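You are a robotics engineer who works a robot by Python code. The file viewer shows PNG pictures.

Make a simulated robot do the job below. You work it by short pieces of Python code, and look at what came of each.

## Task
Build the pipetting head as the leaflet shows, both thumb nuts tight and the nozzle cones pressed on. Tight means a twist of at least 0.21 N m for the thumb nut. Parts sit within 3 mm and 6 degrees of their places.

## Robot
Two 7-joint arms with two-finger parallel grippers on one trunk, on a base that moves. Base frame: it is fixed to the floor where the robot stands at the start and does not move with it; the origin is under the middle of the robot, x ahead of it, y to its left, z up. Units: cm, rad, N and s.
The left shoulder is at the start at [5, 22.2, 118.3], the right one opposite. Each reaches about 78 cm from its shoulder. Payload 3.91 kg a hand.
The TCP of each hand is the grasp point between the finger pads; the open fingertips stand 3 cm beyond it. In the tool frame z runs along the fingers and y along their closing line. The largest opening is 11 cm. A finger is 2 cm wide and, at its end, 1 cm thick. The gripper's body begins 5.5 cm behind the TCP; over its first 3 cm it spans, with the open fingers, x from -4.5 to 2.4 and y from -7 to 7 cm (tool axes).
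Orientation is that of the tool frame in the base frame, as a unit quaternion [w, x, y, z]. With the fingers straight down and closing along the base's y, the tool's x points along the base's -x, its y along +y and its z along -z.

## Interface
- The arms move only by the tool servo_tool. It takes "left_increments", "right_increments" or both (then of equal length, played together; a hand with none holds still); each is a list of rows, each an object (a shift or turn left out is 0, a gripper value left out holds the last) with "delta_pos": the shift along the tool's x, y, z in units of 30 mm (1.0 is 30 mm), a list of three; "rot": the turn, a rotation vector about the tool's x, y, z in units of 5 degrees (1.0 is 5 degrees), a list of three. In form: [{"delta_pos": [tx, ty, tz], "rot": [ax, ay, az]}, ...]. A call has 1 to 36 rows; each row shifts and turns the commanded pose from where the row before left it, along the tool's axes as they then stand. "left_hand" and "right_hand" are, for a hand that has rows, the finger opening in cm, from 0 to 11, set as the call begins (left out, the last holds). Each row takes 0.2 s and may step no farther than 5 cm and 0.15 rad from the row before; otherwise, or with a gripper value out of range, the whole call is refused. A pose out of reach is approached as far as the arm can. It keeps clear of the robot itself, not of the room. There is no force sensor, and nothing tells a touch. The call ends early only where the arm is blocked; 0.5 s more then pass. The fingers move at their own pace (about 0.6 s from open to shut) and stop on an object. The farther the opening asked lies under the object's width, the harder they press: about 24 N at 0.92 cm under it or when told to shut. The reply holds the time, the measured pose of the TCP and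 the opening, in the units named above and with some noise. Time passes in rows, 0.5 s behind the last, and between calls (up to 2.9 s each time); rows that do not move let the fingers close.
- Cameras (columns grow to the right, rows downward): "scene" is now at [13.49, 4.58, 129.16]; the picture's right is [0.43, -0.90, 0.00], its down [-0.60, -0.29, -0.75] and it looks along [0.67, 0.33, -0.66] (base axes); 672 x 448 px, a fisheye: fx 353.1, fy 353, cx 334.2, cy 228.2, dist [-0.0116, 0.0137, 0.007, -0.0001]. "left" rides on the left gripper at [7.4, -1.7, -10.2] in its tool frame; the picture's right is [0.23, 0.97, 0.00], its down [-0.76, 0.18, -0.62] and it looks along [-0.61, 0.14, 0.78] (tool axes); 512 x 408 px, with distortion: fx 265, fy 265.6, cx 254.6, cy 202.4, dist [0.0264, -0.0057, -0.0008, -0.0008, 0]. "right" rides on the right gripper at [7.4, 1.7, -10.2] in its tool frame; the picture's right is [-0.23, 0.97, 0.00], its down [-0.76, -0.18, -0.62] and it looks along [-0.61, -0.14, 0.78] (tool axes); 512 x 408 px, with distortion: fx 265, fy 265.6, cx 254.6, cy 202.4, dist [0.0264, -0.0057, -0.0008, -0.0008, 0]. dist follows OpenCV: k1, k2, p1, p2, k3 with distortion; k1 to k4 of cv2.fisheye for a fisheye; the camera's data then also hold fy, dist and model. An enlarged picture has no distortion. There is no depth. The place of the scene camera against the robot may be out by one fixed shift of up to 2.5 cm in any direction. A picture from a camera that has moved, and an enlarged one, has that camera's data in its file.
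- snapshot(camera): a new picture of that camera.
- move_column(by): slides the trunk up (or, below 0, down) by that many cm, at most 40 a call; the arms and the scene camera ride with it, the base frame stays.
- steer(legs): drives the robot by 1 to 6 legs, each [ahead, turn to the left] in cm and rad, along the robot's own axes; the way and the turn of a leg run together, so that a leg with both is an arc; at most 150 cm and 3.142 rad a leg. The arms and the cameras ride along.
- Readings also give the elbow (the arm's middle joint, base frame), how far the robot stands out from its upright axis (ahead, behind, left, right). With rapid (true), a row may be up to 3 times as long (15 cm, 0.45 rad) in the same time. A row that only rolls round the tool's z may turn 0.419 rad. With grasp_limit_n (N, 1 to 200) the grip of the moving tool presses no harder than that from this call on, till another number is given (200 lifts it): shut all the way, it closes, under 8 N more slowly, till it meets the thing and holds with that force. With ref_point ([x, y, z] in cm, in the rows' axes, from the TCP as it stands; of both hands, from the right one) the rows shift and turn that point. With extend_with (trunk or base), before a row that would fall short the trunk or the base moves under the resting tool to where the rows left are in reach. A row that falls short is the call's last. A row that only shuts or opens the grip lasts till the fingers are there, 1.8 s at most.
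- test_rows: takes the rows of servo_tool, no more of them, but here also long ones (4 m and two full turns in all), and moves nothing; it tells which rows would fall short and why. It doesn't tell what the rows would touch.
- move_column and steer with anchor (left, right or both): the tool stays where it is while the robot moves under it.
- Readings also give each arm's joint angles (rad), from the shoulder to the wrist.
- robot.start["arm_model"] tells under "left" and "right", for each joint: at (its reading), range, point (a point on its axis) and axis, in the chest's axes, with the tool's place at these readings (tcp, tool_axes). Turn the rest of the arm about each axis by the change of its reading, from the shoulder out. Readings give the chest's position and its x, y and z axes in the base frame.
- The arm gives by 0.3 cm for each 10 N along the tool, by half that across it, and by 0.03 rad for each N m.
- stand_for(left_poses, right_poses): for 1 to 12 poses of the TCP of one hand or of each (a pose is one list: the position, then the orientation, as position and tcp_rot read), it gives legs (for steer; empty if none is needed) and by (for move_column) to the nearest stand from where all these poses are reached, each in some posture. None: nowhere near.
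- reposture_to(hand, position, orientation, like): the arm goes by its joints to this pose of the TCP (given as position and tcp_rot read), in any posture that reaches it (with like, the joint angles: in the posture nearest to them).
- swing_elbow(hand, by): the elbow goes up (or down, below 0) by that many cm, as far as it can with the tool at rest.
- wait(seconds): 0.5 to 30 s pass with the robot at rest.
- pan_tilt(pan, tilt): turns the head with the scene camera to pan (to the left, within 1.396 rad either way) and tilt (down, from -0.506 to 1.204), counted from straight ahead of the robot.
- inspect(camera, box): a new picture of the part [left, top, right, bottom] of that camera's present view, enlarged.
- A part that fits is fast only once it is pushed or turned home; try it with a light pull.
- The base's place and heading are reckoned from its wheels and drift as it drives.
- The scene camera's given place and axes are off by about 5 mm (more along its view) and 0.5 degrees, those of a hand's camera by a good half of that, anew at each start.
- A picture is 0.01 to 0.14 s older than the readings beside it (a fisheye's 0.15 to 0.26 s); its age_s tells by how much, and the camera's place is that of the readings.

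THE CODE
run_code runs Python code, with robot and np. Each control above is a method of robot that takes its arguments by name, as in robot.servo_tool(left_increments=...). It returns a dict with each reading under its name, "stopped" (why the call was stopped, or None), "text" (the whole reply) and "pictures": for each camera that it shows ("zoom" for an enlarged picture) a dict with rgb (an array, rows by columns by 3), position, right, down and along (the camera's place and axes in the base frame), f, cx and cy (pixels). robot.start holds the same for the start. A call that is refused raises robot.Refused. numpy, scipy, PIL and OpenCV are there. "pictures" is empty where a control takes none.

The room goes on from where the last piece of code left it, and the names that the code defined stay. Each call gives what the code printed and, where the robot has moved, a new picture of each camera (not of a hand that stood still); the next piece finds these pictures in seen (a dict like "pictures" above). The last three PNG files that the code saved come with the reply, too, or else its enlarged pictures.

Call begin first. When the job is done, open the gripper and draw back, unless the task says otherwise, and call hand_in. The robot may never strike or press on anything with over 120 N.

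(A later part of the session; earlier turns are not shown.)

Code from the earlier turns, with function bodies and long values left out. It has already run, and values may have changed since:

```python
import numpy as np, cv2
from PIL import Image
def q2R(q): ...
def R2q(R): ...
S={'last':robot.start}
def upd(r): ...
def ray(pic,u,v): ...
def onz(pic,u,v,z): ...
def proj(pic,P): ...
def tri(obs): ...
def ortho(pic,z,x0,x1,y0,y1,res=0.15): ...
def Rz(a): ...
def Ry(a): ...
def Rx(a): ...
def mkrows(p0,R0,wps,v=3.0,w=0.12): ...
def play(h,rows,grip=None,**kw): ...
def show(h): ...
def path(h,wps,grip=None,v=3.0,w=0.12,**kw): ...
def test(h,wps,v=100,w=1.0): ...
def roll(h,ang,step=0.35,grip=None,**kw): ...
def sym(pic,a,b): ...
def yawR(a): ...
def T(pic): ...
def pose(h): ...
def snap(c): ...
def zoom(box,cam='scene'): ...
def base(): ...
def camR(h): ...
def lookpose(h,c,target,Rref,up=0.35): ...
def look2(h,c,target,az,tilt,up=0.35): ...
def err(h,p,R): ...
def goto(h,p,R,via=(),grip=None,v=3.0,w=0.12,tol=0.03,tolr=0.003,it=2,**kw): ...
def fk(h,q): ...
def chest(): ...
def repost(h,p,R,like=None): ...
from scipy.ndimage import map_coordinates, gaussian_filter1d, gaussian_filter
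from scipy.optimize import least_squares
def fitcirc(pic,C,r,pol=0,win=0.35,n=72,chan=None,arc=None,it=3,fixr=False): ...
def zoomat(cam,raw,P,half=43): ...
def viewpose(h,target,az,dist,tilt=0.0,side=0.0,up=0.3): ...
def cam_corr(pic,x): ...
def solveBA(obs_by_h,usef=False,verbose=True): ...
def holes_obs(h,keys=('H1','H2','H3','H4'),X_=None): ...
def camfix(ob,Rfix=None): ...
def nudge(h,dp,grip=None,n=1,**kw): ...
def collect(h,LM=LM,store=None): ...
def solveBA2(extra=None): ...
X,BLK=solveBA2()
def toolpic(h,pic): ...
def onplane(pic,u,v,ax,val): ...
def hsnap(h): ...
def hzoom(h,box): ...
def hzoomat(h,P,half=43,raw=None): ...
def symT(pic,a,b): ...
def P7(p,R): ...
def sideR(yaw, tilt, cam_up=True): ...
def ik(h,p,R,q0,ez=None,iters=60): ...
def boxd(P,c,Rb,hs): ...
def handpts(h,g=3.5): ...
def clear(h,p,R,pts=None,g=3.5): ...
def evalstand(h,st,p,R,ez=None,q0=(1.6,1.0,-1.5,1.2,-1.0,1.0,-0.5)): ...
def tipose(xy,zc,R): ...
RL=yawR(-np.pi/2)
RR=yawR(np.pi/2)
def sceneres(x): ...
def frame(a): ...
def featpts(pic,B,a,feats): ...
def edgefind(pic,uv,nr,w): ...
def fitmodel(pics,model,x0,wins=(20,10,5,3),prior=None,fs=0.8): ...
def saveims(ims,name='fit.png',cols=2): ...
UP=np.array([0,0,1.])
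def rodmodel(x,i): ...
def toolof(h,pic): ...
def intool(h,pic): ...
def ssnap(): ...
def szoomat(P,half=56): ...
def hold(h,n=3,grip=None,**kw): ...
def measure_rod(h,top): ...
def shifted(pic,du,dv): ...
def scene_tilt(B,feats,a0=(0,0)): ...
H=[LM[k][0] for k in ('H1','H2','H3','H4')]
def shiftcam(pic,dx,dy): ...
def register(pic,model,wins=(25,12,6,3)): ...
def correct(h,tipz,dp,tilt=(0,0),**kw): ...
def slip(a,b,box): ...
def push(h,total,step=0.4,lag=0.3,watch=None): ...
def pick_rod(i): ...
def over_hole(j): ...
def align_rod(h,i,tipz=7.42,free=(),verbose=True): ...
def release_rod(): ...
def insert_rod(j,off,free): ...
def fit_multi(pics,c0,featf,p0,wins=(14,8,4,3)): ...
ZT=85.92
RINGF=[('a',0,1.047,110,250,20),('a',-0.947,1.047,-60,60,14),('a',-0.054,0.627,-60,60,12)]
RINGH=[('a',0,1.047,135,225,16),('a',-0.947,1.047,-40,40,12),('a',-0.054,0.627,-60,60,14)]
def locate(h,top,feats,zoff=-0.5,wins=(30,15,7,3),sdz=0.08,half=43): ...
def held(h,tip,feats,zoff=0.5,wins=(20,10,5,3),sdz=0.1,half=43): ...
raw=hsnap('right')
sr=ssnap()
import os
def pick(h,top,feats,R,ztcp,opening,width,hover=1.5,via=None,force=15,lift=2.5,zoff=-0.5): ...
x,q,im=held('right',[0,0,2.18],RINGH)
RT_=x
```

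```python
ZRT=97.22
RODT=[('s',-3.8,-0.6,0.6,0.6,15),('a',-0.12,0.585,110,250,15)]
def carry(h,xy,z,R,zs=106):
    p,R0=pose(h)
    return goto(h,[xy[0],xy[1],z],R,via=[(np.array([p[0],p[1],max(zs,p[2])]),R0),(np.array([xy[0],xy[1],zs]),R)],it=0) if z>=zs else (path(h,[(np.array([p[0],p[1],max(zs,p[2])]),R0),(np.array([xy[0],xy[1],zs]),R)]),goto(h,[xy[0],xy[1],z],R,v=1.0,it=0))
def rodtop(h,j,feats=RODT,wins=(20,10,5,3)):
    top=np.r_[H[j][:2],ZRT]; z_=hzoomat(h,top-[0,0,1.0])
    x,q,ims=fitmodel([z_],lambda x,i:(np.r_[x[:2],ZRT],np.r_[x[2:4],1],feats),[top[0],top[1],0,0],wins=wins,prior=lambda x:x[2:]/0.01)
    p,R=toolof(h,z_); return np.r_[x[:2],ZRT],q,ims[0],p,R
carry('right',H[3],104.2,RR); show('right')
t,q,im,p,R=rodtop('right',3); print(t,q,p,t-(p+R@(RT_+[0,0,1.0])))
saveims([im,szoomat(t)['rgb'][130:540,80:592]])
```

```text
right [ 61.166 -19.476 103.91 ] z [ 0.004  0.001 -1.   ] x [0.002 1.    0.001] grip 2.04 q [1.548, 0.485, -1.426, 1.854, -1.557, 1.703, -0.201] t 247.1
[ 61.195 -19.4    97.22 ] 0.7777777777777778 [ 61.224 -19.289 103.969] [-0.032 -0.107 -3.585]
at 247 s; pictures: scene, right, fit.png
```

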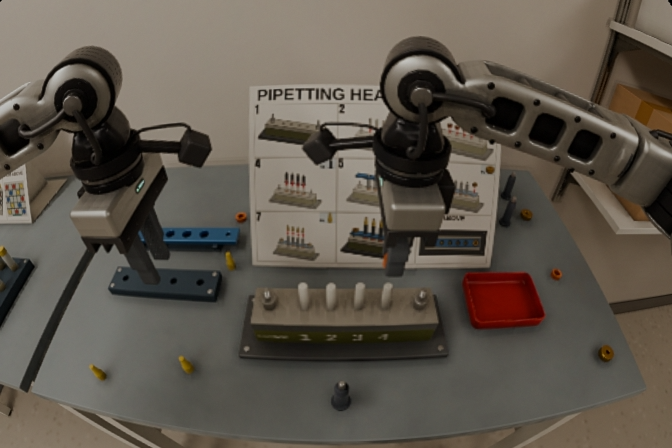

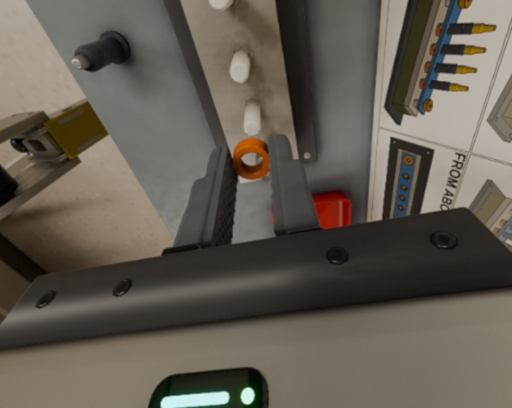

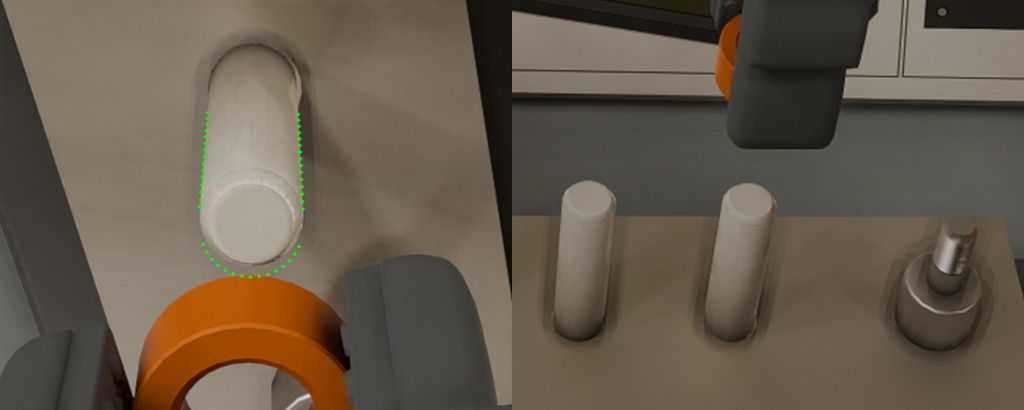

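```python
top=np.r_[H[3][:2],ZRT]; z_=hzoomat('right',top-[0,0,1.0]); Image.fromarray(z_['rgb'][130:330,150:350]).resize((800,800),Image.BICUBIC).save('a.png')
c0=onz(z_,252,221,ZRT); print(c0)
x,q,ims=fitmodel([z_],lambda x,i:(np.r_[x[:2],ZRT],UP,[('s',-3.8,-0.6,0.6,0.6,15),('a',0,x[2],0,350,36),('a',-0.12,x[3],120,240,15)]),[c0[0],c0[1],0.46,0.57],wins=(5,3,2)); print(x,q); saveims(ims)
```

```text
[ 61.242 -19.269  97.22 ]
[ 61.222 -19.299   0.468   0.512] 0.8888888888888888
at 247 s; pictures: a.png, fit.png
```

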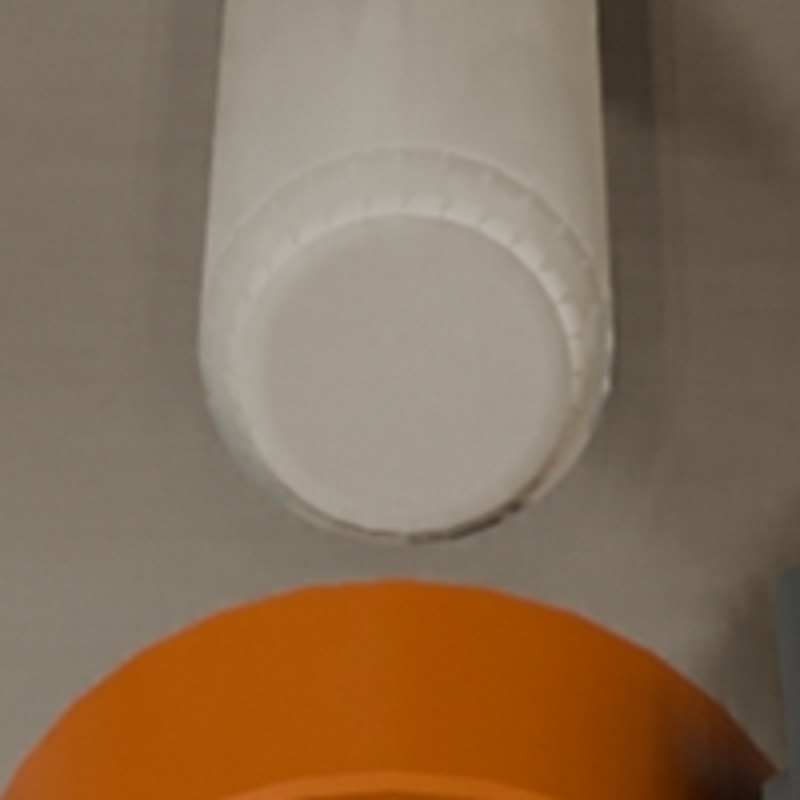

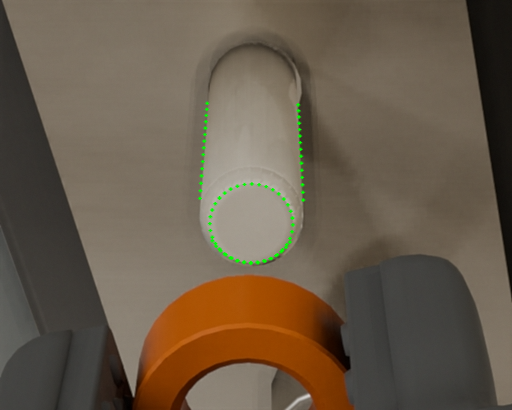

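```python
RODT=[('s',-3.8,-0.6,0.6,0.6,15),('a',0,0.468,0,350,30)]
nudge('right',[0,0,-3.25],n=5); show('right')
def rod_below(h,j,tip,smax=-1.6):
    """offset of the held part's lower centre (tool point tip) from rod j, by the rod's side lines and the rim of its hole"""
    top=np.r_[H[j][:2],ZRT]; z_=hzoomat(h,top-[0,0,1.6])
    x,q,ims=fitmodel([z_],lambda x,i:[(np.r_[x[:2],H[j][2]],np.r_[x[2],0,1],[('s',0.7,4.9+smax,0.6,0.6,20)]),(np.r_[x[:2],H[j][2]],UP,[('a',0,0.615,-60,60,15)])],[top[0],top[1],0],wins=(18,9,5,3),prior=lambda x:x[2:]/0.02)
    p,R=toolof(h,z_); t=np.array([x[0]+x[2]*4.9,x[1],ZRT]); return p+R@np.array(tip)-t,q,ims[0],x
off,q,im,x=rod_below('right',3,RT_+[0,0,1]); print(off,q,x)
saveims([im,szoomat(np.r_[H[3][:2],ZRT])['rgb'][130:540,80:592]])
```

```text
right [ 61.337 -19.33  100.77 ] z [ 0.003  0.002 -1.   ] x [0.002 1.    0.002] grip 2.04 q [1.484, 0.483, -1.449, 1.854, -1.625, 1.669, -0.206] t 248.3
[0.163 0.243 0.434] 0.9636363636363636 [ 61.111 -19.498  -0.003]
at 248 s; pictures: scene, right, fit.png
```

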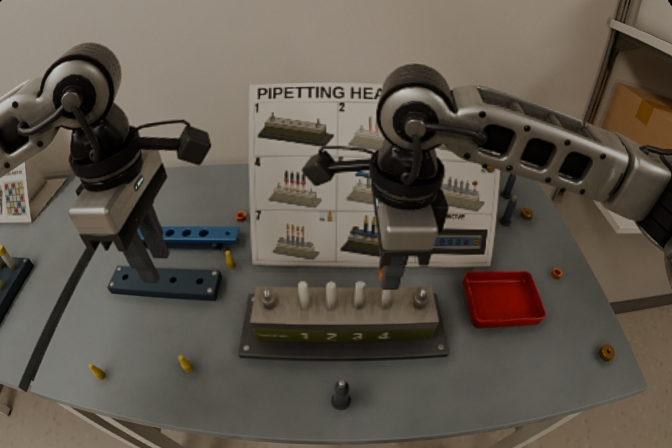

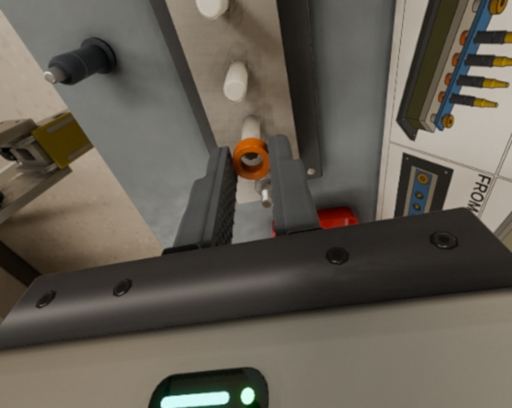

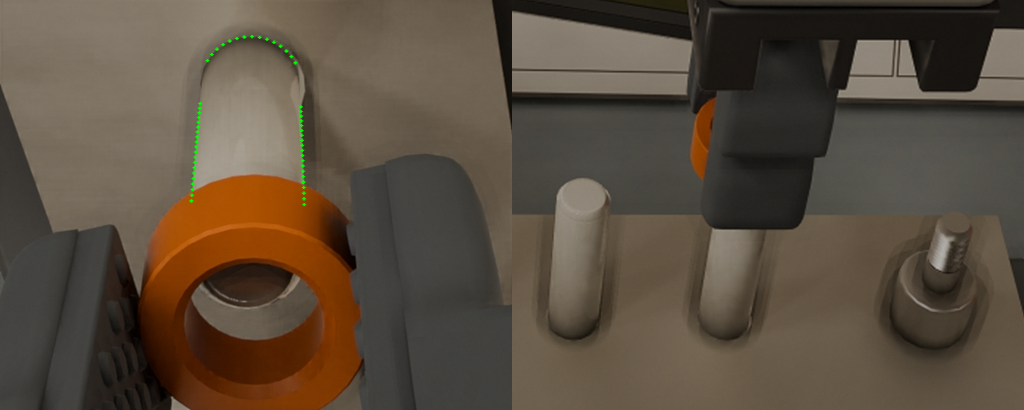

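```python
def ring_off(h,j,tip):
    top=np.r_[H[j][:2],ZRT]; z_=hzoomat(h,top-[0,0,1.6]); p,R=toolof(h,z_); c=p+R@np.array(tip)
    x,q,ims=fitmodel([z_],lambda x,i:(np.r_[x[:2],ZRT],np.r_[x[2],0,1],[('s',-4.2,-1.8,0.6,0.6,20),('a',0,0.468,135,225,15)]),[c[0],c[1],0],wins=(14,8,5,3),prior=lambda x:x[2:]/0.02)
    off=c-np.r_[x[:2],ZRT]
    s_=szoomat(top)
    xr,qr,i1=fitmodel([s_],lambda x,i:(np.array([top[0],x[0],ZRT]),np.array([0,x[1],1]),[('s',-4.3,-2.4,0.6,0.6,20)]),[top[1],0],wins=(10,5,3),prior=lambda x:x[1:]/0.02)
    return off,q,ims[0],xr,qr,s_,c
off,q,im,xr,qr,s_,c=ring_off('right',3,RT_+[0,0,1]); print(off,q,xr,qr,c)
for sd in (-1,1):
    xx,qq,i2=fitmodel([s_],lambda x,i:(np.array([c[0],x[0],c[2]]),UP,[('s',0.1,0.9,1.047,1.047,10,(sd,))]),[c[1]],wins=(12,6,3)); print(sd,xx,qq,xx-xr[0])
    if sd==-1: i3=i2
saveims([im,i3[0][130:540,80:592]])
```

```text
[0.122 0.088 0.434] 0.6909090909090909 [-19.43    0.004] 0.9 [ 61.26  -19.255  97.654]
-1 [-19.179] 0.8 [0.25]
1 [-19.218] 0.3 [0.212]
at 248 s; pictures: fit.png
```

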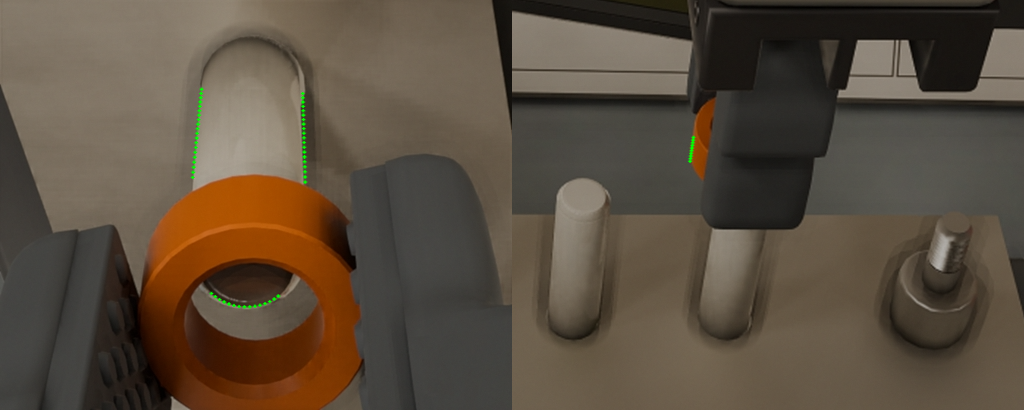

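```python
def ring_align(h,j,tip,gap=0.35,tol=0.08,n=5):
    for k in range(n):
        off,q,im,x=rod_below(h,j,tip); print('off',off,round(q,2),x)
        assert q>0.6 and np.linalg.norm(off[:2])<0.6
        if np.linalg.norm(off[:2])<tol: break
        nudge(h,[-0.8*off[0],-0.8*off[1],(gap-off[2]) if abs(gap-off[2])>0.15 else 0])
    saveims([im,szoomat(np.r_[H[j][:2],ZRT])['rgb'][130:540,80:592]])
    return off
off=ring_align('right',3,RT_+[0,0,1])
s_=szoomat([61.2,-12,96])
for j in (0,1,2):
    xb,qb,_=fitmodel([s_],lambda x,i:(np.r_[x[:2],92.33],UP,[('s',0.7,3.5,0.6,0.6,10),('a',0,0.61,-60,60,15)]),H[j][:2],wins=(8,4,3))
    xt,qt,ims=fitmodel([s_],lambda x,i:(np.r_[xb[0],x[0],x[1]],UP,[('s',-2,-0.6,0.6,0.6,10),('a',0,0.468,130,230,15)]),[xb[1],97.1],wins=(8,4,3)); print(xb,qb,xt,qt)
```

```text
off [0.163 0.244 0.434] 0.93 [ 61.11  -19.499  -0.003]
off [0.049 0.03  0.472] 1.02 [ 61.254 -19.419  -0.001]
[61.186 -8.637] 0.9714285714285714 [-8.629 96.911] 0.9714285714285714
[ 61.174 -12.203] 0.8571428571428571 [-12.192  96.895] 0.9428571428571428
[ 61.183 -15.858] 0.9428571428571428 [-15.857  96.947] 0.8857142857142857
at 249 s; pictures: scene, fit.png
```

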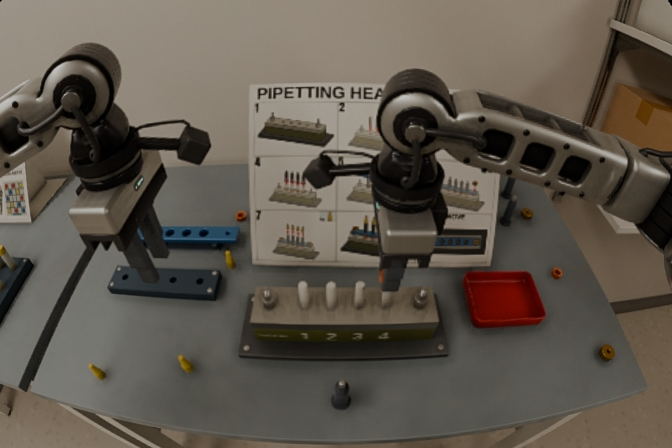

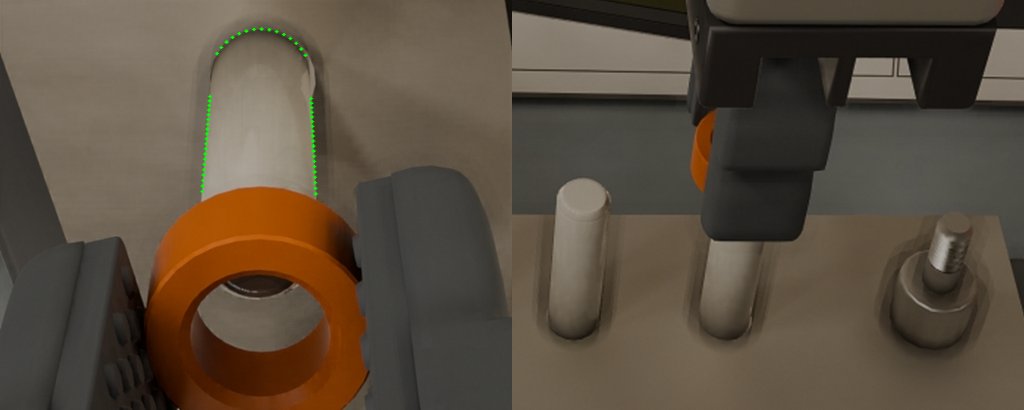

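```python
ZRT=96.93
nudge('right',[-0.02,-0.02,-1.8],n=8); show('right')
x,q,im=held('right',RT_,RINGH[:2]); print(x,q); saveims([im,szoomat(np.r_[H[3][:2],95])['rgb'][130:540,80:592]])
```

```text
right [ 61.199 -19.674  98.97 ] z [ 0.004  0.001 -1.   ] x [0.002 1.    0.001] grip 2.04 q [1.454, 0.496, -1.47, 1.864, -1.662, 1.641, -0.211] t 250.7
[-0.015 -0.016  2.176] 1.0357142857142858
at 251 s; pictures: scene, right, fit.png
```

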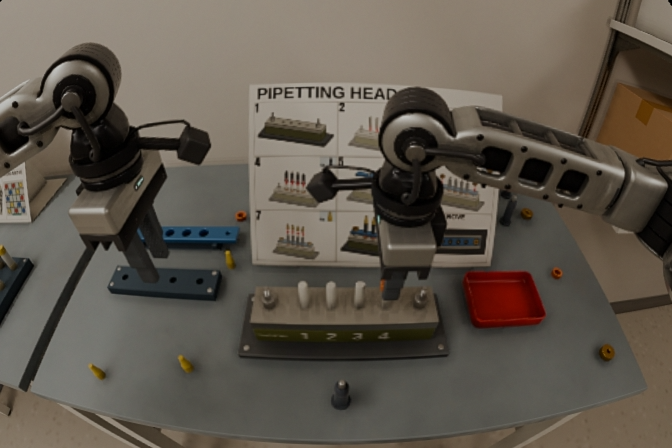

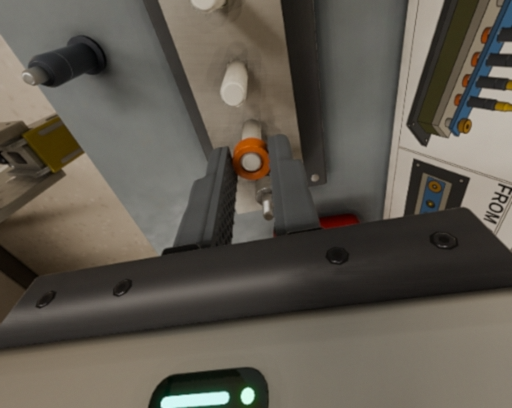

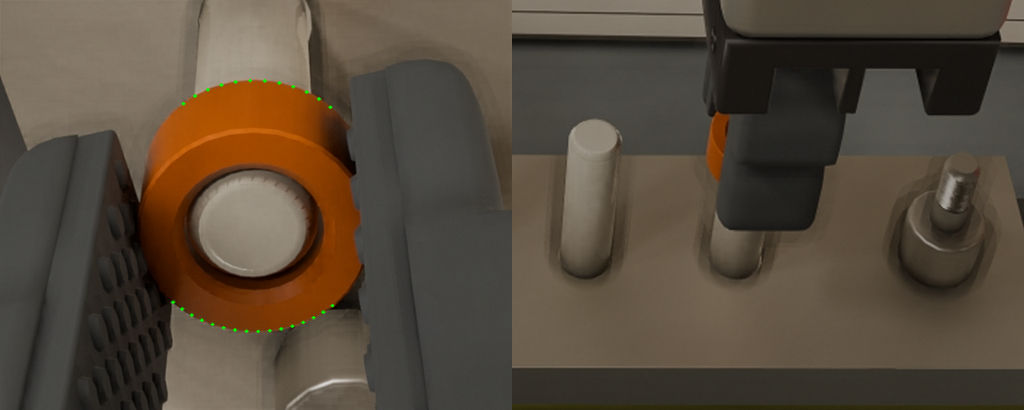

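```python
def ring_down(h,j,tip):
    p=pose(h)[0]; zt=92.33+tip[2]
    nudge(h,[0,0,zt+0.45-p[2]],n=8); show(h)
    push(h,0.6,step=0.3,lag=0.15)
    hold(h,3,grip=3.2); nudge(h,[0,0,0.8],n=2); nudge(h,[0,0,5.7],n=4)
ring_down('right',3,RT_+[0,0,1])
s1_=szoomat(np.r_[H[3][:2],94])['rgb'][130:540,80:592]
goto('right',[70.2,-54.7,102],RR,via=[(np.array([61.2,-19.5,104]),RR)],it=0)
pick('right',[70.2,-54.7,86.92],RINGF,RR,89.08,4.0,2.0)
RT_,q,im=held('right',[0,0,2.18],RINGH); print(RT_,q); saveims([im,s1_],'held.png')
```

```text
right [ 61.189 -19.64   95.85 ] z [ 0.002  0.001 -1.   ] x [0.002 1.    0.001] grip 2.04 q [1.4, 0.494, -1.51, 1.852, -1.726, 1.59, -0.218] t 252.6
0.3 [ 61.348 -19.668  95.69 ] lag 0.14 2.04 
0.6 [ 61.15  -19.732  95.37 ] lag 0.12 2.04 
part [ 70.183 -54.563  87.037] 0.98 tool [ 70.19  -54.783  95.344]
part [ 70.104 -54.63   87.016] 0.98 tool [ 70.146 -54.281  91.48 ]
part [ 70.106 -54.558  86.947] 1.0 tool [ 70.156 -54.575  89.667]
right [ 69.927 -54.635  89.15 ] z [ 0.002  0.004 -1.   ] x [0.002 1.    0.004] grip 1.9 q [1.248, 1.047, -1.424, 1.299, -1.688, 1.396, -1.321] t 267.4
[-0.117 -0.009  2.099] 0.6904761904761905
at 268 s; pictures: scene, right, fit.png, held.png
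```

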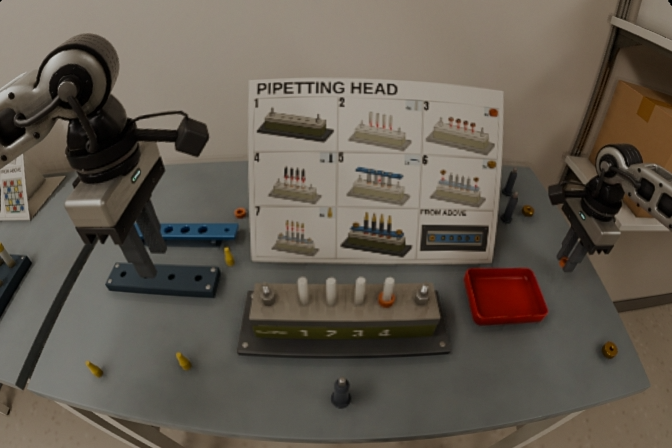

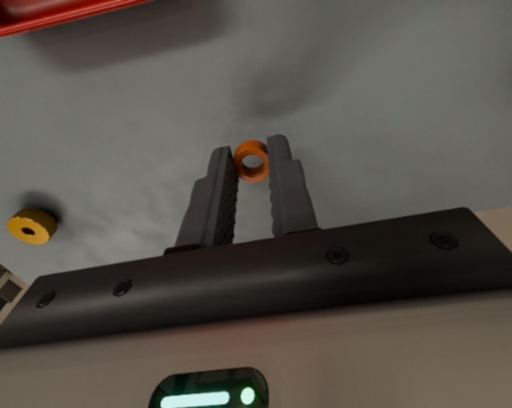

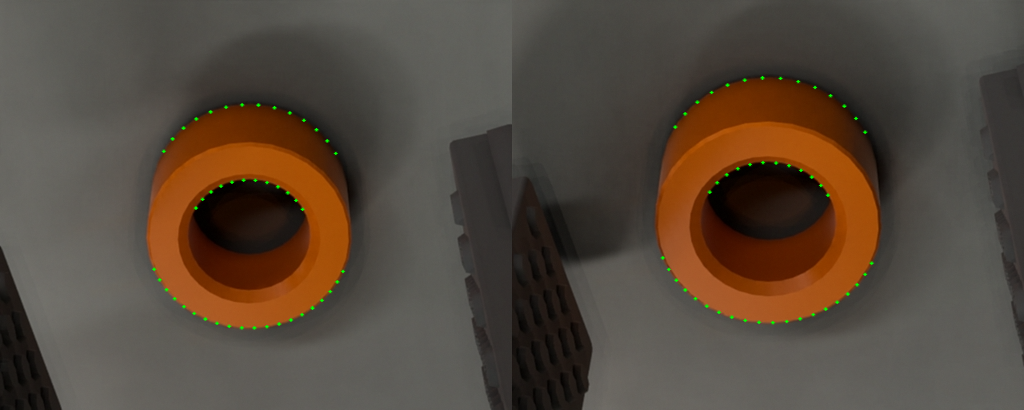

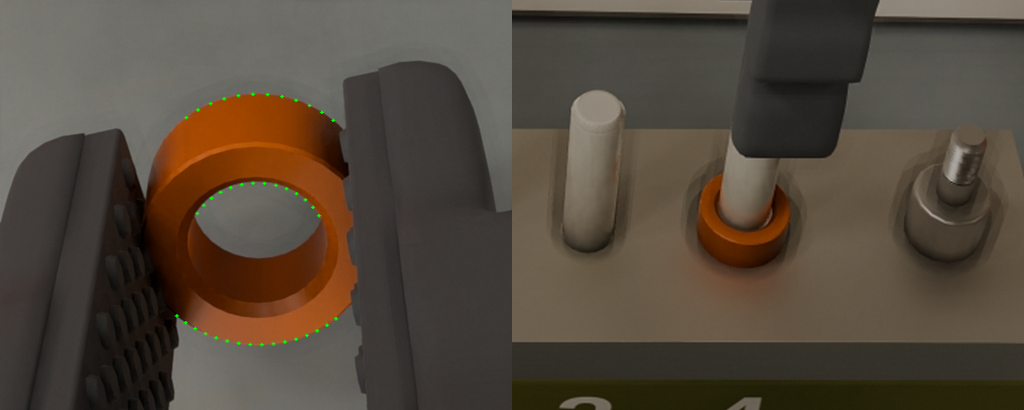

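```python
def put_ring(h,j,R,rt):
    tip=rt+[0,0,1]; o=R@tip
    carry(h,H[j][:2]-o[:2],ZRT+0.9+tip[2],R); show(h)
    off=ring_align(h,j,tip,gap=0.5)
    assert np.linalg.norm(off[:2])<0.13
    nudge(h,[0,0,-1.2-off[2]],n=8); show(h)
    x,q,im=held(h,rt,RINGH[:2]); print(x,q); saveims([im],'held.png')
    assert np.linalg.norm(x-rt)<0.15 and pose(h)[0][2]<ZRT+tip[2]-0.9
    ring_down(h,j,tip)
put_ring('right',2,RR,RT_)
goto('right',[54,-44,108],RR,via=[(np.array([61.2,-16,106]),RR)],it=0)
sz=szoomat([61.2,-14.1,94.5],60); saveims([sz['rgb']],'a.png')
```

```text
right [ 61.023 -15.81  101.02 ] z [ 0.006  0.002 -1.   ] x [0.003 1.    0.002] grip 1.9 q [1.477, 0.367, -1.433, 1.796, -1.637, 1.688, -0.15] t 275.5
off [-0.27   0.142  0.858] 0.76 [ 61.266 -15.806   0.001]
off [-0.04   0.025  0.651] 0.75 [ 61.235 -15.897   0.002]
right [ 61.099 -15.802  98.68 ] z [ 0.003 -0.    -1.   ] x [ 0.002  1.    -0.   ] grip 1.9 q [1.438, 0.374, -1.464, 1.789, -1.682, 1.651, -0.162] t 278.2
[-0.132 -0.016  2.132] 0.9642857142857143
right [ 61.241 -15.783  96.1  ] z [ 0.003 -0.    -1.   ] x [ 0.002  1.    -0.   ] grip 1.9 q [1.395, 0.372, -1.501, 1.78, -1.733, 1.607, -0.169] t 280.1
0.3 [ 61.184 -15.933  95.73 ] lag -0.07 1.9 
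0.6 [ 61.242 -15.815  95.33 ] lag -0.17 1.9
at 288 s; pictures: scene, right, fit.png, held.png, a.png
```

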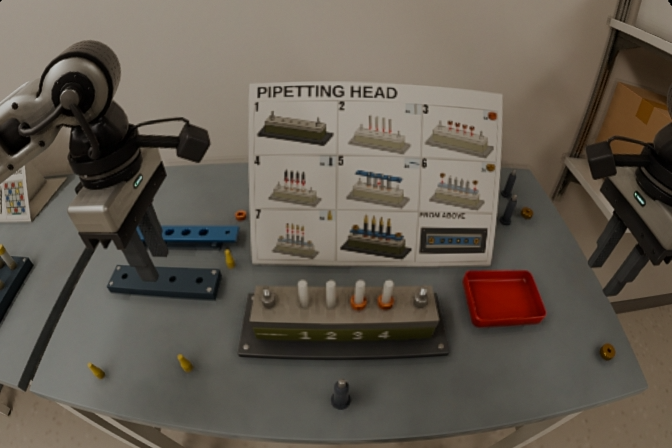

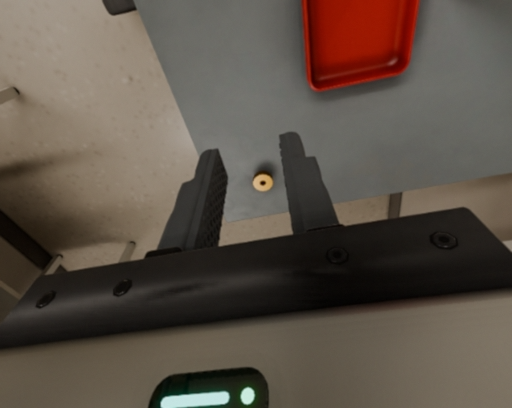

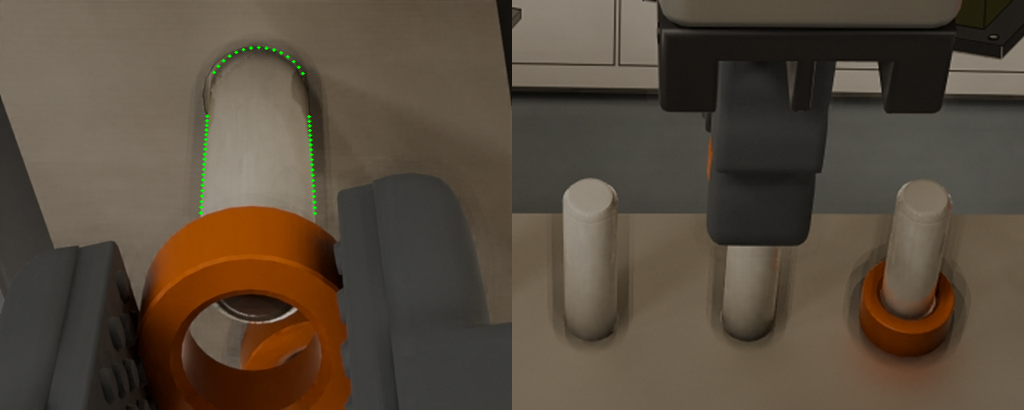

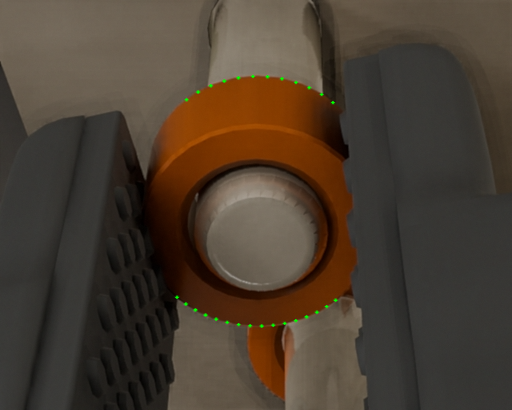

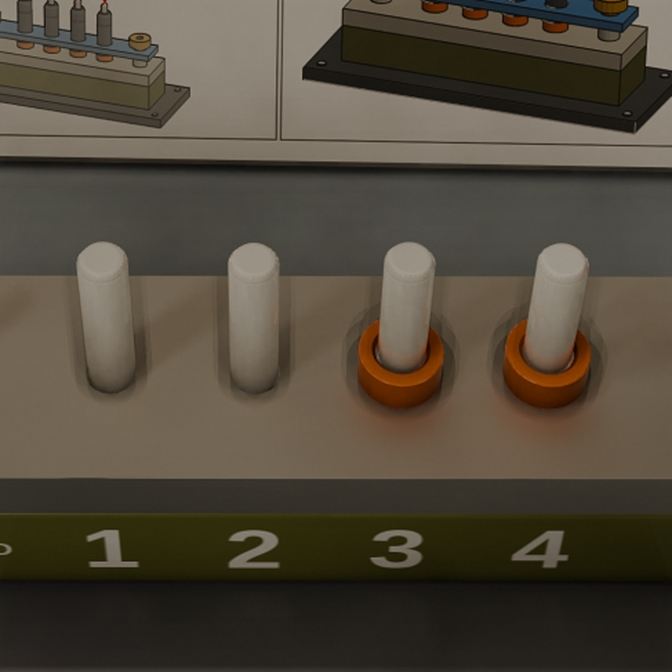

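```python
sr=ssnap(); b1=onz(sr,341,397,86.2); c2=onz(sr,186,367,86); print(b1,c2)
VB=[];VC=[]
for p,R,tg in [(np.array([50,-3,100.]),RL@Ry(0.9),'b'),(np.array([50,-13,101.]),RL,'b'),(np.array([54,5,95.]),RL@Ry(-0.3),'c'),(np.array([54,16,95.]),RL@Ry(1.0),'c')]:
    via=[(np.r_[pose('left')[0][:2],103],pose('left')[1]),(np.r_[p[:2],103],R)]
    t=test('left',via+[(p,R)],v=5,w=0.3)
    if 'every row' not in t: print(t); continue
    path('left',via,grip=11); path('left',[(p,R)],v=1.5); show('left')
    if tg=='b': VB.append(hzoomat('left',b1+[0,0,3],50))
    else: VC.append(hzoomat('left',c2+[0,0,1.7]))
saveims([v['rgb'] for v in VB+VC])
```

```text
[ 50.322 -13.451  86.2  ] [53.622  8.761 86.   ]
left [ 49.839  -3.034 100.05 ] z [-0.013 -0.782 -0.623] x [-0.001 -0.623  0.782] grip 10.98 q [0.958, 1.236, -1.211, 2.4, -1.358, 0.782, -0.665] t 290.8
left [ 50.093 -12.805 101.   ] z [ 0.002 -0.006 -1.   ] x [ 0.001 -1.     0.006] grip 10.98 q [1.527, 0.264, -1.48, 2.096, -1.571, 1.655, 0.257] t 293.8
left [54.192  4.946 94.94 ] z [-0.001  0.294 -0.956] x [-0.    -0.956 -0.294] grip 10.98 q [1.639, 0.703, -1.833, 2.197, -1.677, 1.662, -0.077] t 297.5
left [54.058 16.052 95.09 ] z [ 0.006 -0.841 -0.541] x [ 0.003 -0.541  0.841] grip 10.98 q [1.297, 1.545, -1.738, 1.866, -0.588, 1.061, -1.766] t 302.3
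at 302 s; pictures: scene, left, fit.png
```

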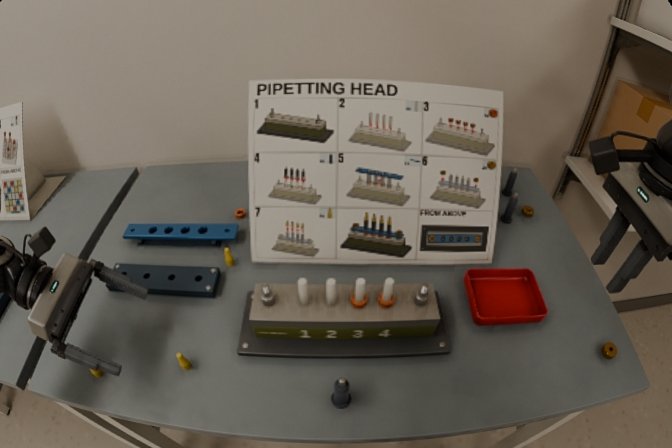

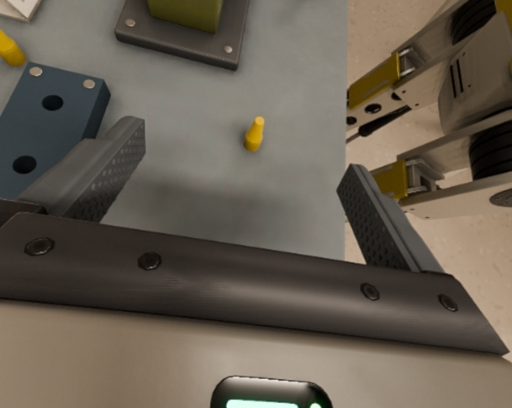

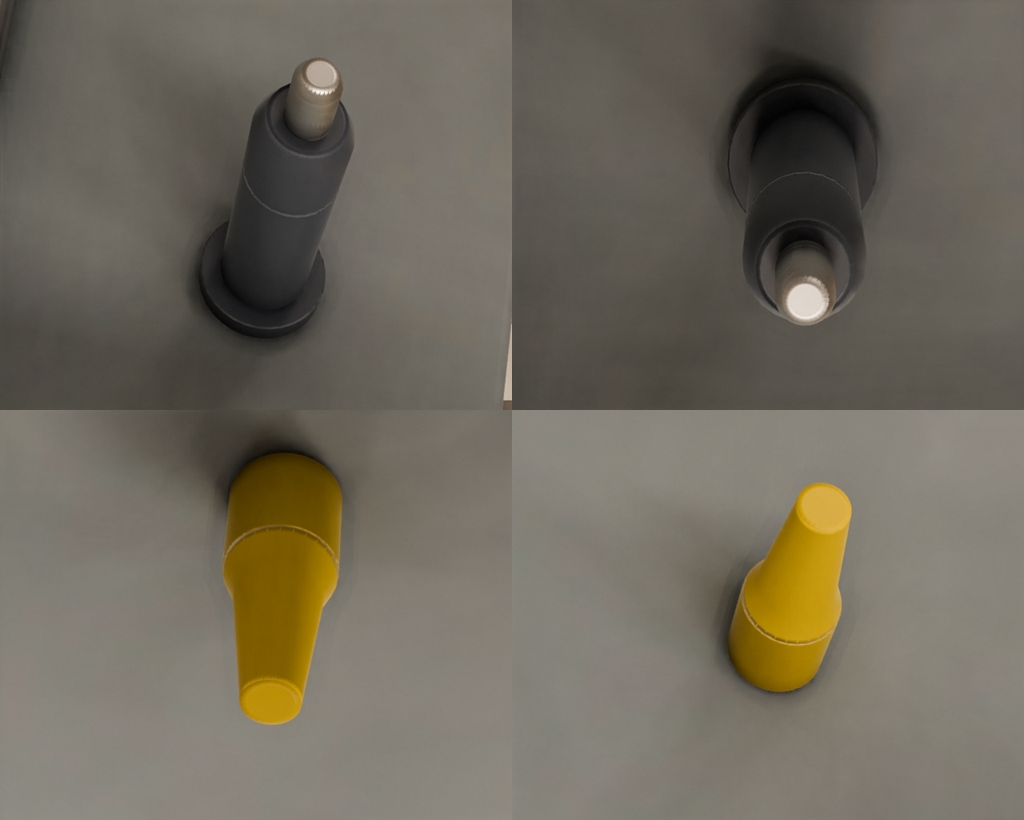

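```python
path('left',[(np.array([54,16,104.]),RL@Ry(1.0)),(np.array([52,12,110.]),RL)],v=2)
tb=tri([(VB[0],321,72),(VB[1],807-512,302)]); tc=tri([(VC[0],270,703-410),(VC[1],824-512,508-410)]); print(tb,tc)
hb=tb[0][2]-ZT; hc=tc[0][2]-ZT
def zonaxis(pic,u,v,xy,r):
    o,d=ray(pic,u,v); e=o[:2]-xy; e/=np.linalg.norm(e); t=((xy+r*e-o[:2])@e)/(d[:2]@e); return (o+t*d)[2]-ZT
B=tb[0][:2]
print('barrel: line',zonaxis(VB[0],286,216,B,0.9),'shoulder',zonaxis(VB[0],298,156,B,0.72),'nipple base',zonaxis(VB[0],308,140,B,0.39),'flange top',zonaxis(VB[0],255,327,B,1.25),'bottom',zonaxis(VB[0],255,337,B,1.25))
x,q,ims=fit_multi(VB,np.r_[B,ZT],lambda y,i:[('s',1.2,5.0,y[0],y[0],20),('a',y[2],y[1],-80,80,20),('a',hb,y[3],0,350,18)]+([('s',hb-1.0,hb-0.4,y[4],y[4],4)] if i==0 else []),[0.88,1.25,0.3,0.24,0.39],wins=(8,4,3)); print('barrel h',hb,x,q)
x2,q,ims2=fit_multi(VC,np.r_[tc[0][:2],ZT],lambda y,i:[('s',0.15,1.2,y[0],y[0],10),('a',y[1],y[0],-70,70,14),('a',y[2],y[0],-70,70,14),('a',hc,y[3],110,250,14),('s',2.2,hc-0.2,y[4],y[3],10)],[0.7,0.03,1.35,0.3,0.48],wins=(8,4,3)); print('cone h',hc,x2,q)
saveims(ims+ims2)
```

```text
(array([ 49.794, -13.512,  93.261]), [0.06720430261063465, 0.06720430261064267]) (array([53.373,  8.287, 89.653]), [0.03724191599505178, 0.03724191599504673])
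barrel: line 4.469212633420668 shoulder 6.044211908790672 nipple base 6.0714051313747746 flange top 0.7125877844809736 bottom 0.28424928369409486
barrel h 7.340889951359941 [      0.88        1.255       0.351       0.256 9817878.752      -0.082       0.033       0.045       0.021] 0.7378048780487805
cone h 3.7332450644088624 [ 0.711  0.17   1.499  0.367  0.52  -0.042 -0.045  0.032 -0.005] 0.9390243902439024
at 306 s; pictures: scene, left, fit.png
```

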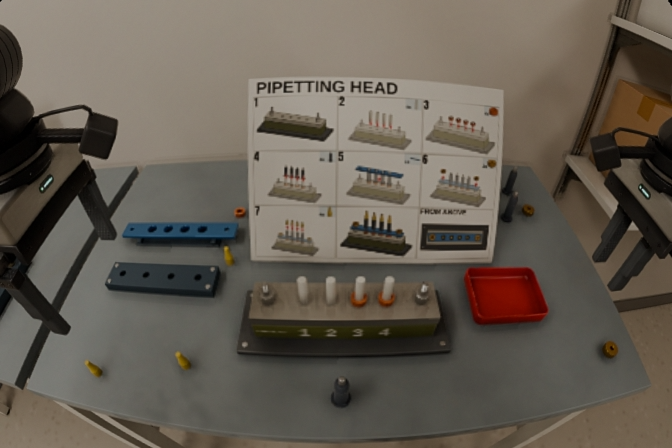

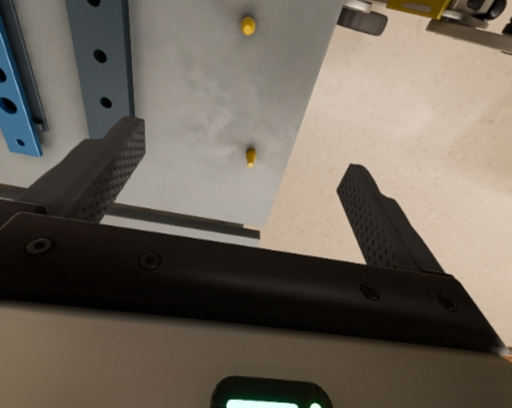

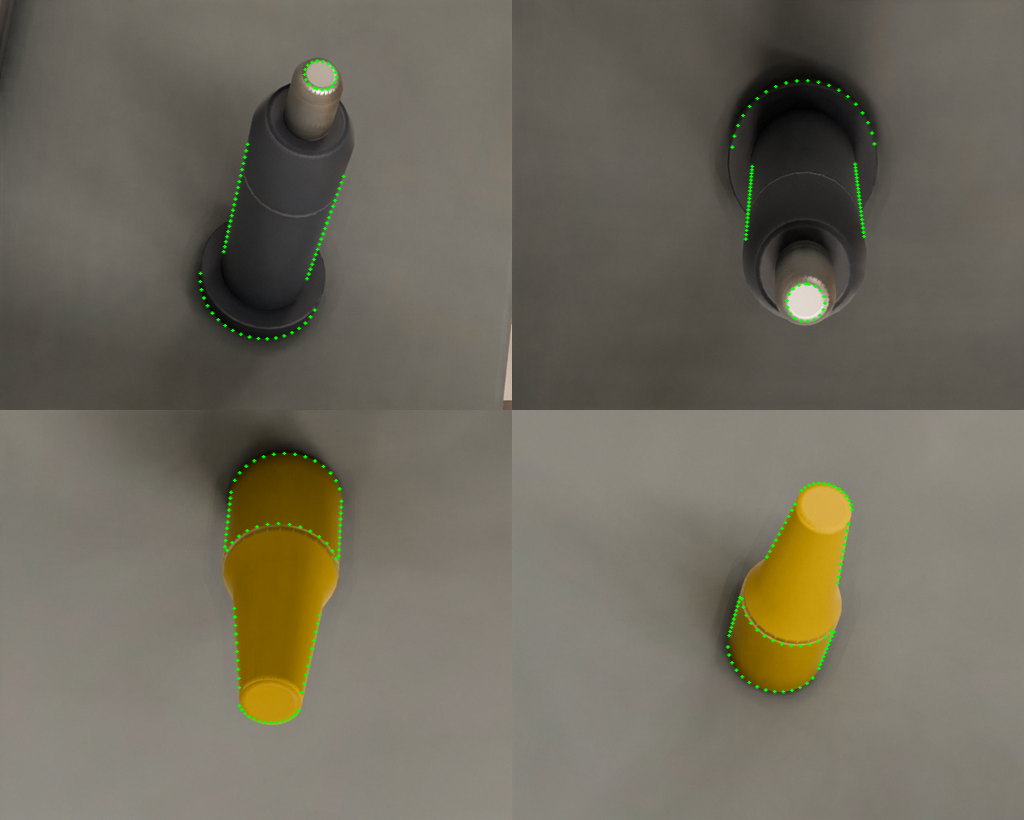

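```python
ZT=86.05
sr=ssnap()
print('leaf',[onz(sr,*u,ZT+0.1) for u in [(251,262),(493,263)]],[onplane(sr,*u,1,l) for u,l in [((249,79),0.9),((503,90),-40.7)]])
r=upd(robot.steer(legs=[[8,0]])); print(r['text']); print(base())
R1=yawR(np.pi/2)@Ry(-0.3)
print(R1[:,2])
ring1=np.array([86.2,5.5,87.0])
pg=tipose(ring1,ZT+0.15,R1); print(pg,clear('left',pg,R1))
wps=[(np.array([66,14,108.]),yawR(0)),(np.array([76,12,104.]),R1),(pg+[0,3,10],R1),(pg,R1)]
print(test('left',wps,v=4,w=0.3))
```

```text
leaf [array([73.815,  1.687, 86.15 ]), array([ 73.28 , -41.475,  86.15 ])] [array([ 86.99 ,   0.9  , 113.644]), array([ 86.849, -40.7  , 113.525])]
t: 306.9
left_position: [53.76, 29.13, 109.89]
left_tcp_rot: [-0.001, 0.805, -0.593, 0.001]
left_grip_width: 10.98
left_joint angles: [1.871, 1.199, -1.459, 2.285, -1.23, 1.789, -0.442]
left_elbow: [33.24, 48.7, 122.03]
right_position: [72.28, -23.64, 107.89]
right_tcp_rot: [0.001, 0.595, 0.804, -0.002]
right_grip_width: 3.2
right_joint angles: [1.545, 1.346, -1.208, 2.176, -1.379, 1.854, -0.712]
right_elbow: [59.1, -48.12, 118.6]
trunk travel left (down, up): [-42.3, 5.9]
robot x, y, heading: [31.34, -3.35, 0.299]
stands out: [38.6, 29.3, 55.4, 57.4]
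chest position: [31.6, -3.51, 118.11]
chest axes: [[0.9557, 0.2945, -0.0004], [-0.2945, 0.9557, 0.0], [0.0004, 0.0001, 1.0]]
head pan, tilt: [0.002, 0.752]
(array([ 28.95 , -12.462]), -0.0010000000000000009)
[ 0.    -0.296 -0.955]
[86.2    5.402 89.266] {'leaf': 1.5362513718019668, 'foot': 2.767539689424814, 'wedge': 8.207535104413324, 'wall': 12.799999999999997, 'shelf': 77.72801904576441, 'tray': 38.201604238420764, 'table': 7.761098219329227}
every row is in reach
at 307 s; pictures: scene, right, left
```

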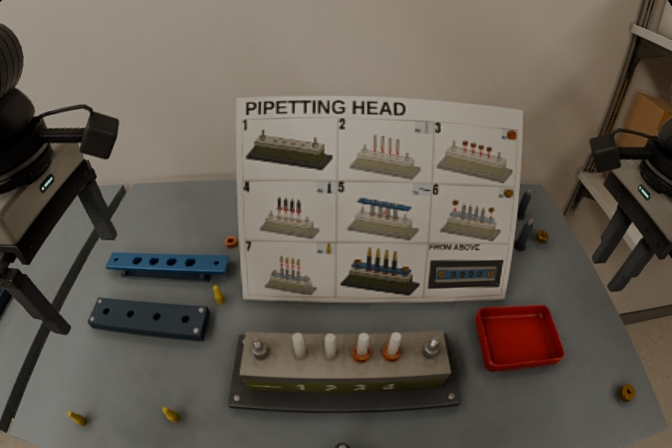

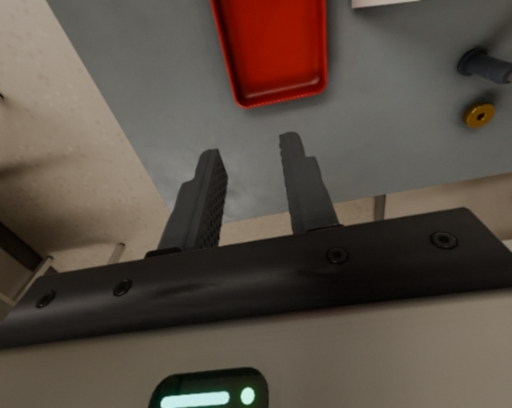

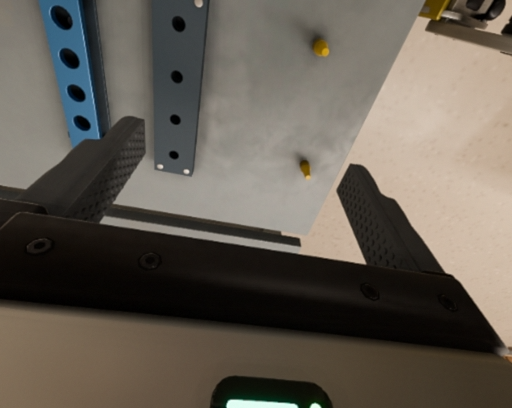

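```python
R1=yawR(np.pi/2)@Ry(-0.42); pg=tipose(ring1,ZT+0.15,R1); print(pg,clear('left',pg,R1))
wps=[(np.array([66,16,108.]),yawR(0)),(np.array([76,14,104.]),R1),(pg+[0,4,10],R1)]
t=test('left',wps+[(pg,R1)],v=4,w=0.3); print(t); assert 'every' in t
path('left',wps,grip=4.0,v=2.0); show('left')
raw=hsnap('left'); print(proj(raw,ring1))
x,q,im,p,R=locate('left',ring1,RINGF); print(x,q); saveims([im])
```

```text
[86.2    5.769 89.256] {'leaf': 2.7033747848526506, 'foot': 2.9424023381579976, 'wedge': 8.33692630059921, 'wall': 12.799999999999997, 'shelf': 78.8369263005992, 'tray': 39.38133497143511, 'table': 7.249082464340006}
every row is in reach
left [86.134  9.803 99.37 ] z [-0.    -0.406 -0.914] x [ 0.003  0.914 -0.406] grip 3.99 q [1.573, 0.67, -1.641, 1.052, -1.14, 1.365, 1.897] t 314.4
[254.404  87.288]
[86.22   2.021 82.328] 0.391304347826087
at 314 s; pictures: scene, left, fit.png
```

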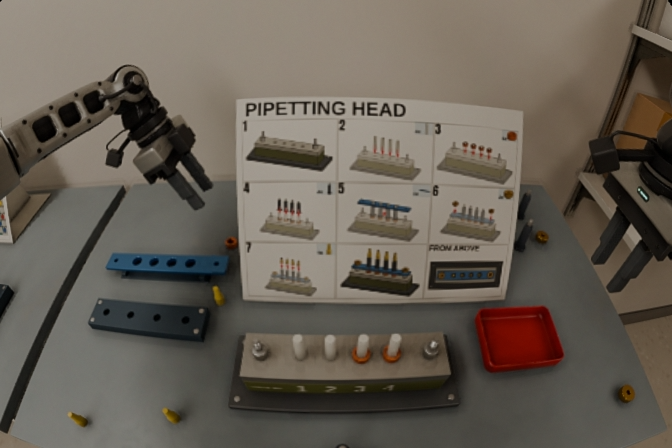

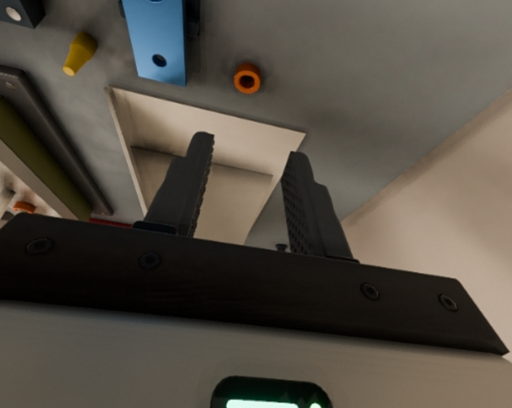

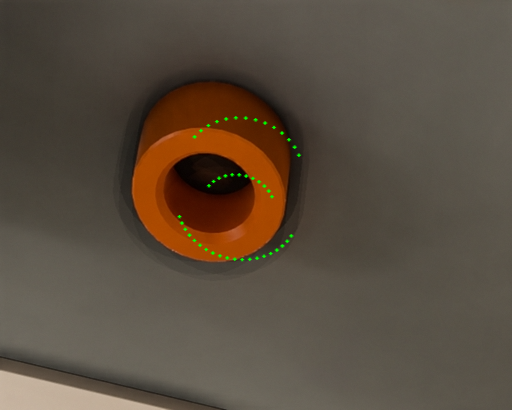

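```python
def fitmodel(pics,model,x0,wins=(20,10,5,3),prior=None,fs=0.8,draw=True):
    x=np.array(x0,float)
    def FP(x,i):
        m=model(x,i); m=m if isinstance(m,list) else [m]
        o=[featpts(pics[i],*mm) for mm in m]; return np.concatenate([a for a,b in o]),np.concatenate([b for a,b in o])
    for w in wins:
        Es=[]; f=max(fs,w/6)
        for i,p in enumerate(pics):
            uv,nr=FP(x,i); E,ok=edgefind(p,uv,nr,w); Es.append((E,ok,nr))
        def raw(y): return np.concatenate([(((FP(y,i)[0]-E)*nr).sum(1))[ok] for i,(E,ok,nr) in enumerate(Es)])
        def res(y):
            r=raw(y); o=[np.sign(r)*f*np.sqrt(np.log1p((r/f)**2)),(y-x)*1e-2]
            if prior is not None: o.append(np.atleast_1d(prior(y)))
            return np.concatenate(o)
        s=least_squares(res,x,x_scale='jac',max_nfev=25,xtol=1e-5,ftol=1e-4); x=s.x
    n=sum(len(e[0]) for e in Es); q=float((np.abs(raw(x))<1.2).sum()/n)
    ims=[]
    for i,p in enumerate(pics):
        im=np.ascontiguousarray(p['rgb']).copy()
        for u,v in FP(x,i)[0]:
            if abs(u)<5000 and abs(v)<5000: cv2.circle(im,(int(u*16),int(v*16)),18,(0,255,0),-1,cv2.LINE_AA,4)
        ims.append(im)
    return x,q,ims
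def coarse(pic,B,a,feats,rng=100,step=2):
    """best image shift of the outline; returns the shifted point (same height)"""
    uv,nr=featpts(pic,np.array(B,float),a,feats); edgefind(pic,uv[:1],nr[:1],3)
    G=np.stack([gaussian_filter(g,1.5) for g in pic['_g']]); gy,gx=np.gradient(G,axis=(1,2))
    H_,W_=G.shape[1:]; s=np.arange(-rng,rng+1,step); sc=np.zeros((len(s),len(s)))
    for (u,v),n in zip(uv,nr):
        U=np.round(u+s).astype(int); V=np.round(v+s).astype(int)
        m=((V>=0)&(V<H_))[:,None]&((U>=0)&(U<W_))[None]
        ix=np.ix_(range(3),np.clip(V,0,H_-1),np.clip(U,0,W_-1))
        e=np.sqrt(((gx[ix]*n[0]+gy[ix]*n[1])**2).sum(0)); t=np.sqrt(((gx[ix]*n[1]-gy[ix]*n[0])**2).sum(0))
        sc+=m*np.tanh(np.maximum(e-t,0)/0.12)
    j,i=np.unravel_index(sc.argmax(),sc.shape); u,v=proj(pic,B)
    o,d=ray(pic,u+s[i],v+s[j]); a=np.array(a,float)
    return o+d*((np.array(B)-o)@a)/(d@a)
def locate(h,top,feats,zoff=-0.5,wins=(12,6,3),sdz=0.08,half=43,rng=100):
    top=np.array(top,float); z_=hzoomat(h,top+[0,0,zoff],half); t0=coarse(z_,top,UP,feats,rng)
    x,q,ims=fitmodel([z_],lambda x,i:(x,UP,feats),t0,wins=wins,prior=lambda x:(x[2]-top[2])/sdz*1.5)
    p,R=toolof(h,z_); return x,q,ims[0],p,R
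x,q,im,p,R=locate('left',ring1,RINGF); print(x,q); saveims([im]); ring1=x.copy()
for n,u,z in [('foot front',(106,87),ZT+0.3),('foot back',(306,133),ZT+0.3),('wall',(512,88),ZT),('wall',(345,218),ZT),('wedge f',(131,148),ZT+1.5),('wedge b',(274,177),ZT+1.5),('plate c',(186,85),89.3)]: print(n,onz(raw,*u,z))
Z1=hzoom('left',[90,70,320,254])
```

```text
[85.519  5.81  87.021] 1.0
foot front [73.27  1.24 86.35]
foot back [92.414  1.109 86.35 ]
wall [105.891  10.018  86.05 ]
wall [105.818 -15.883  86.05 ]
wedge f [74.381 -5.686 87.55 ]
wedge b [91.045 -5.911 87.55 ]
plate c [81.114  6.144 89.3  ]
at 314 s; pictures: fit.png
```

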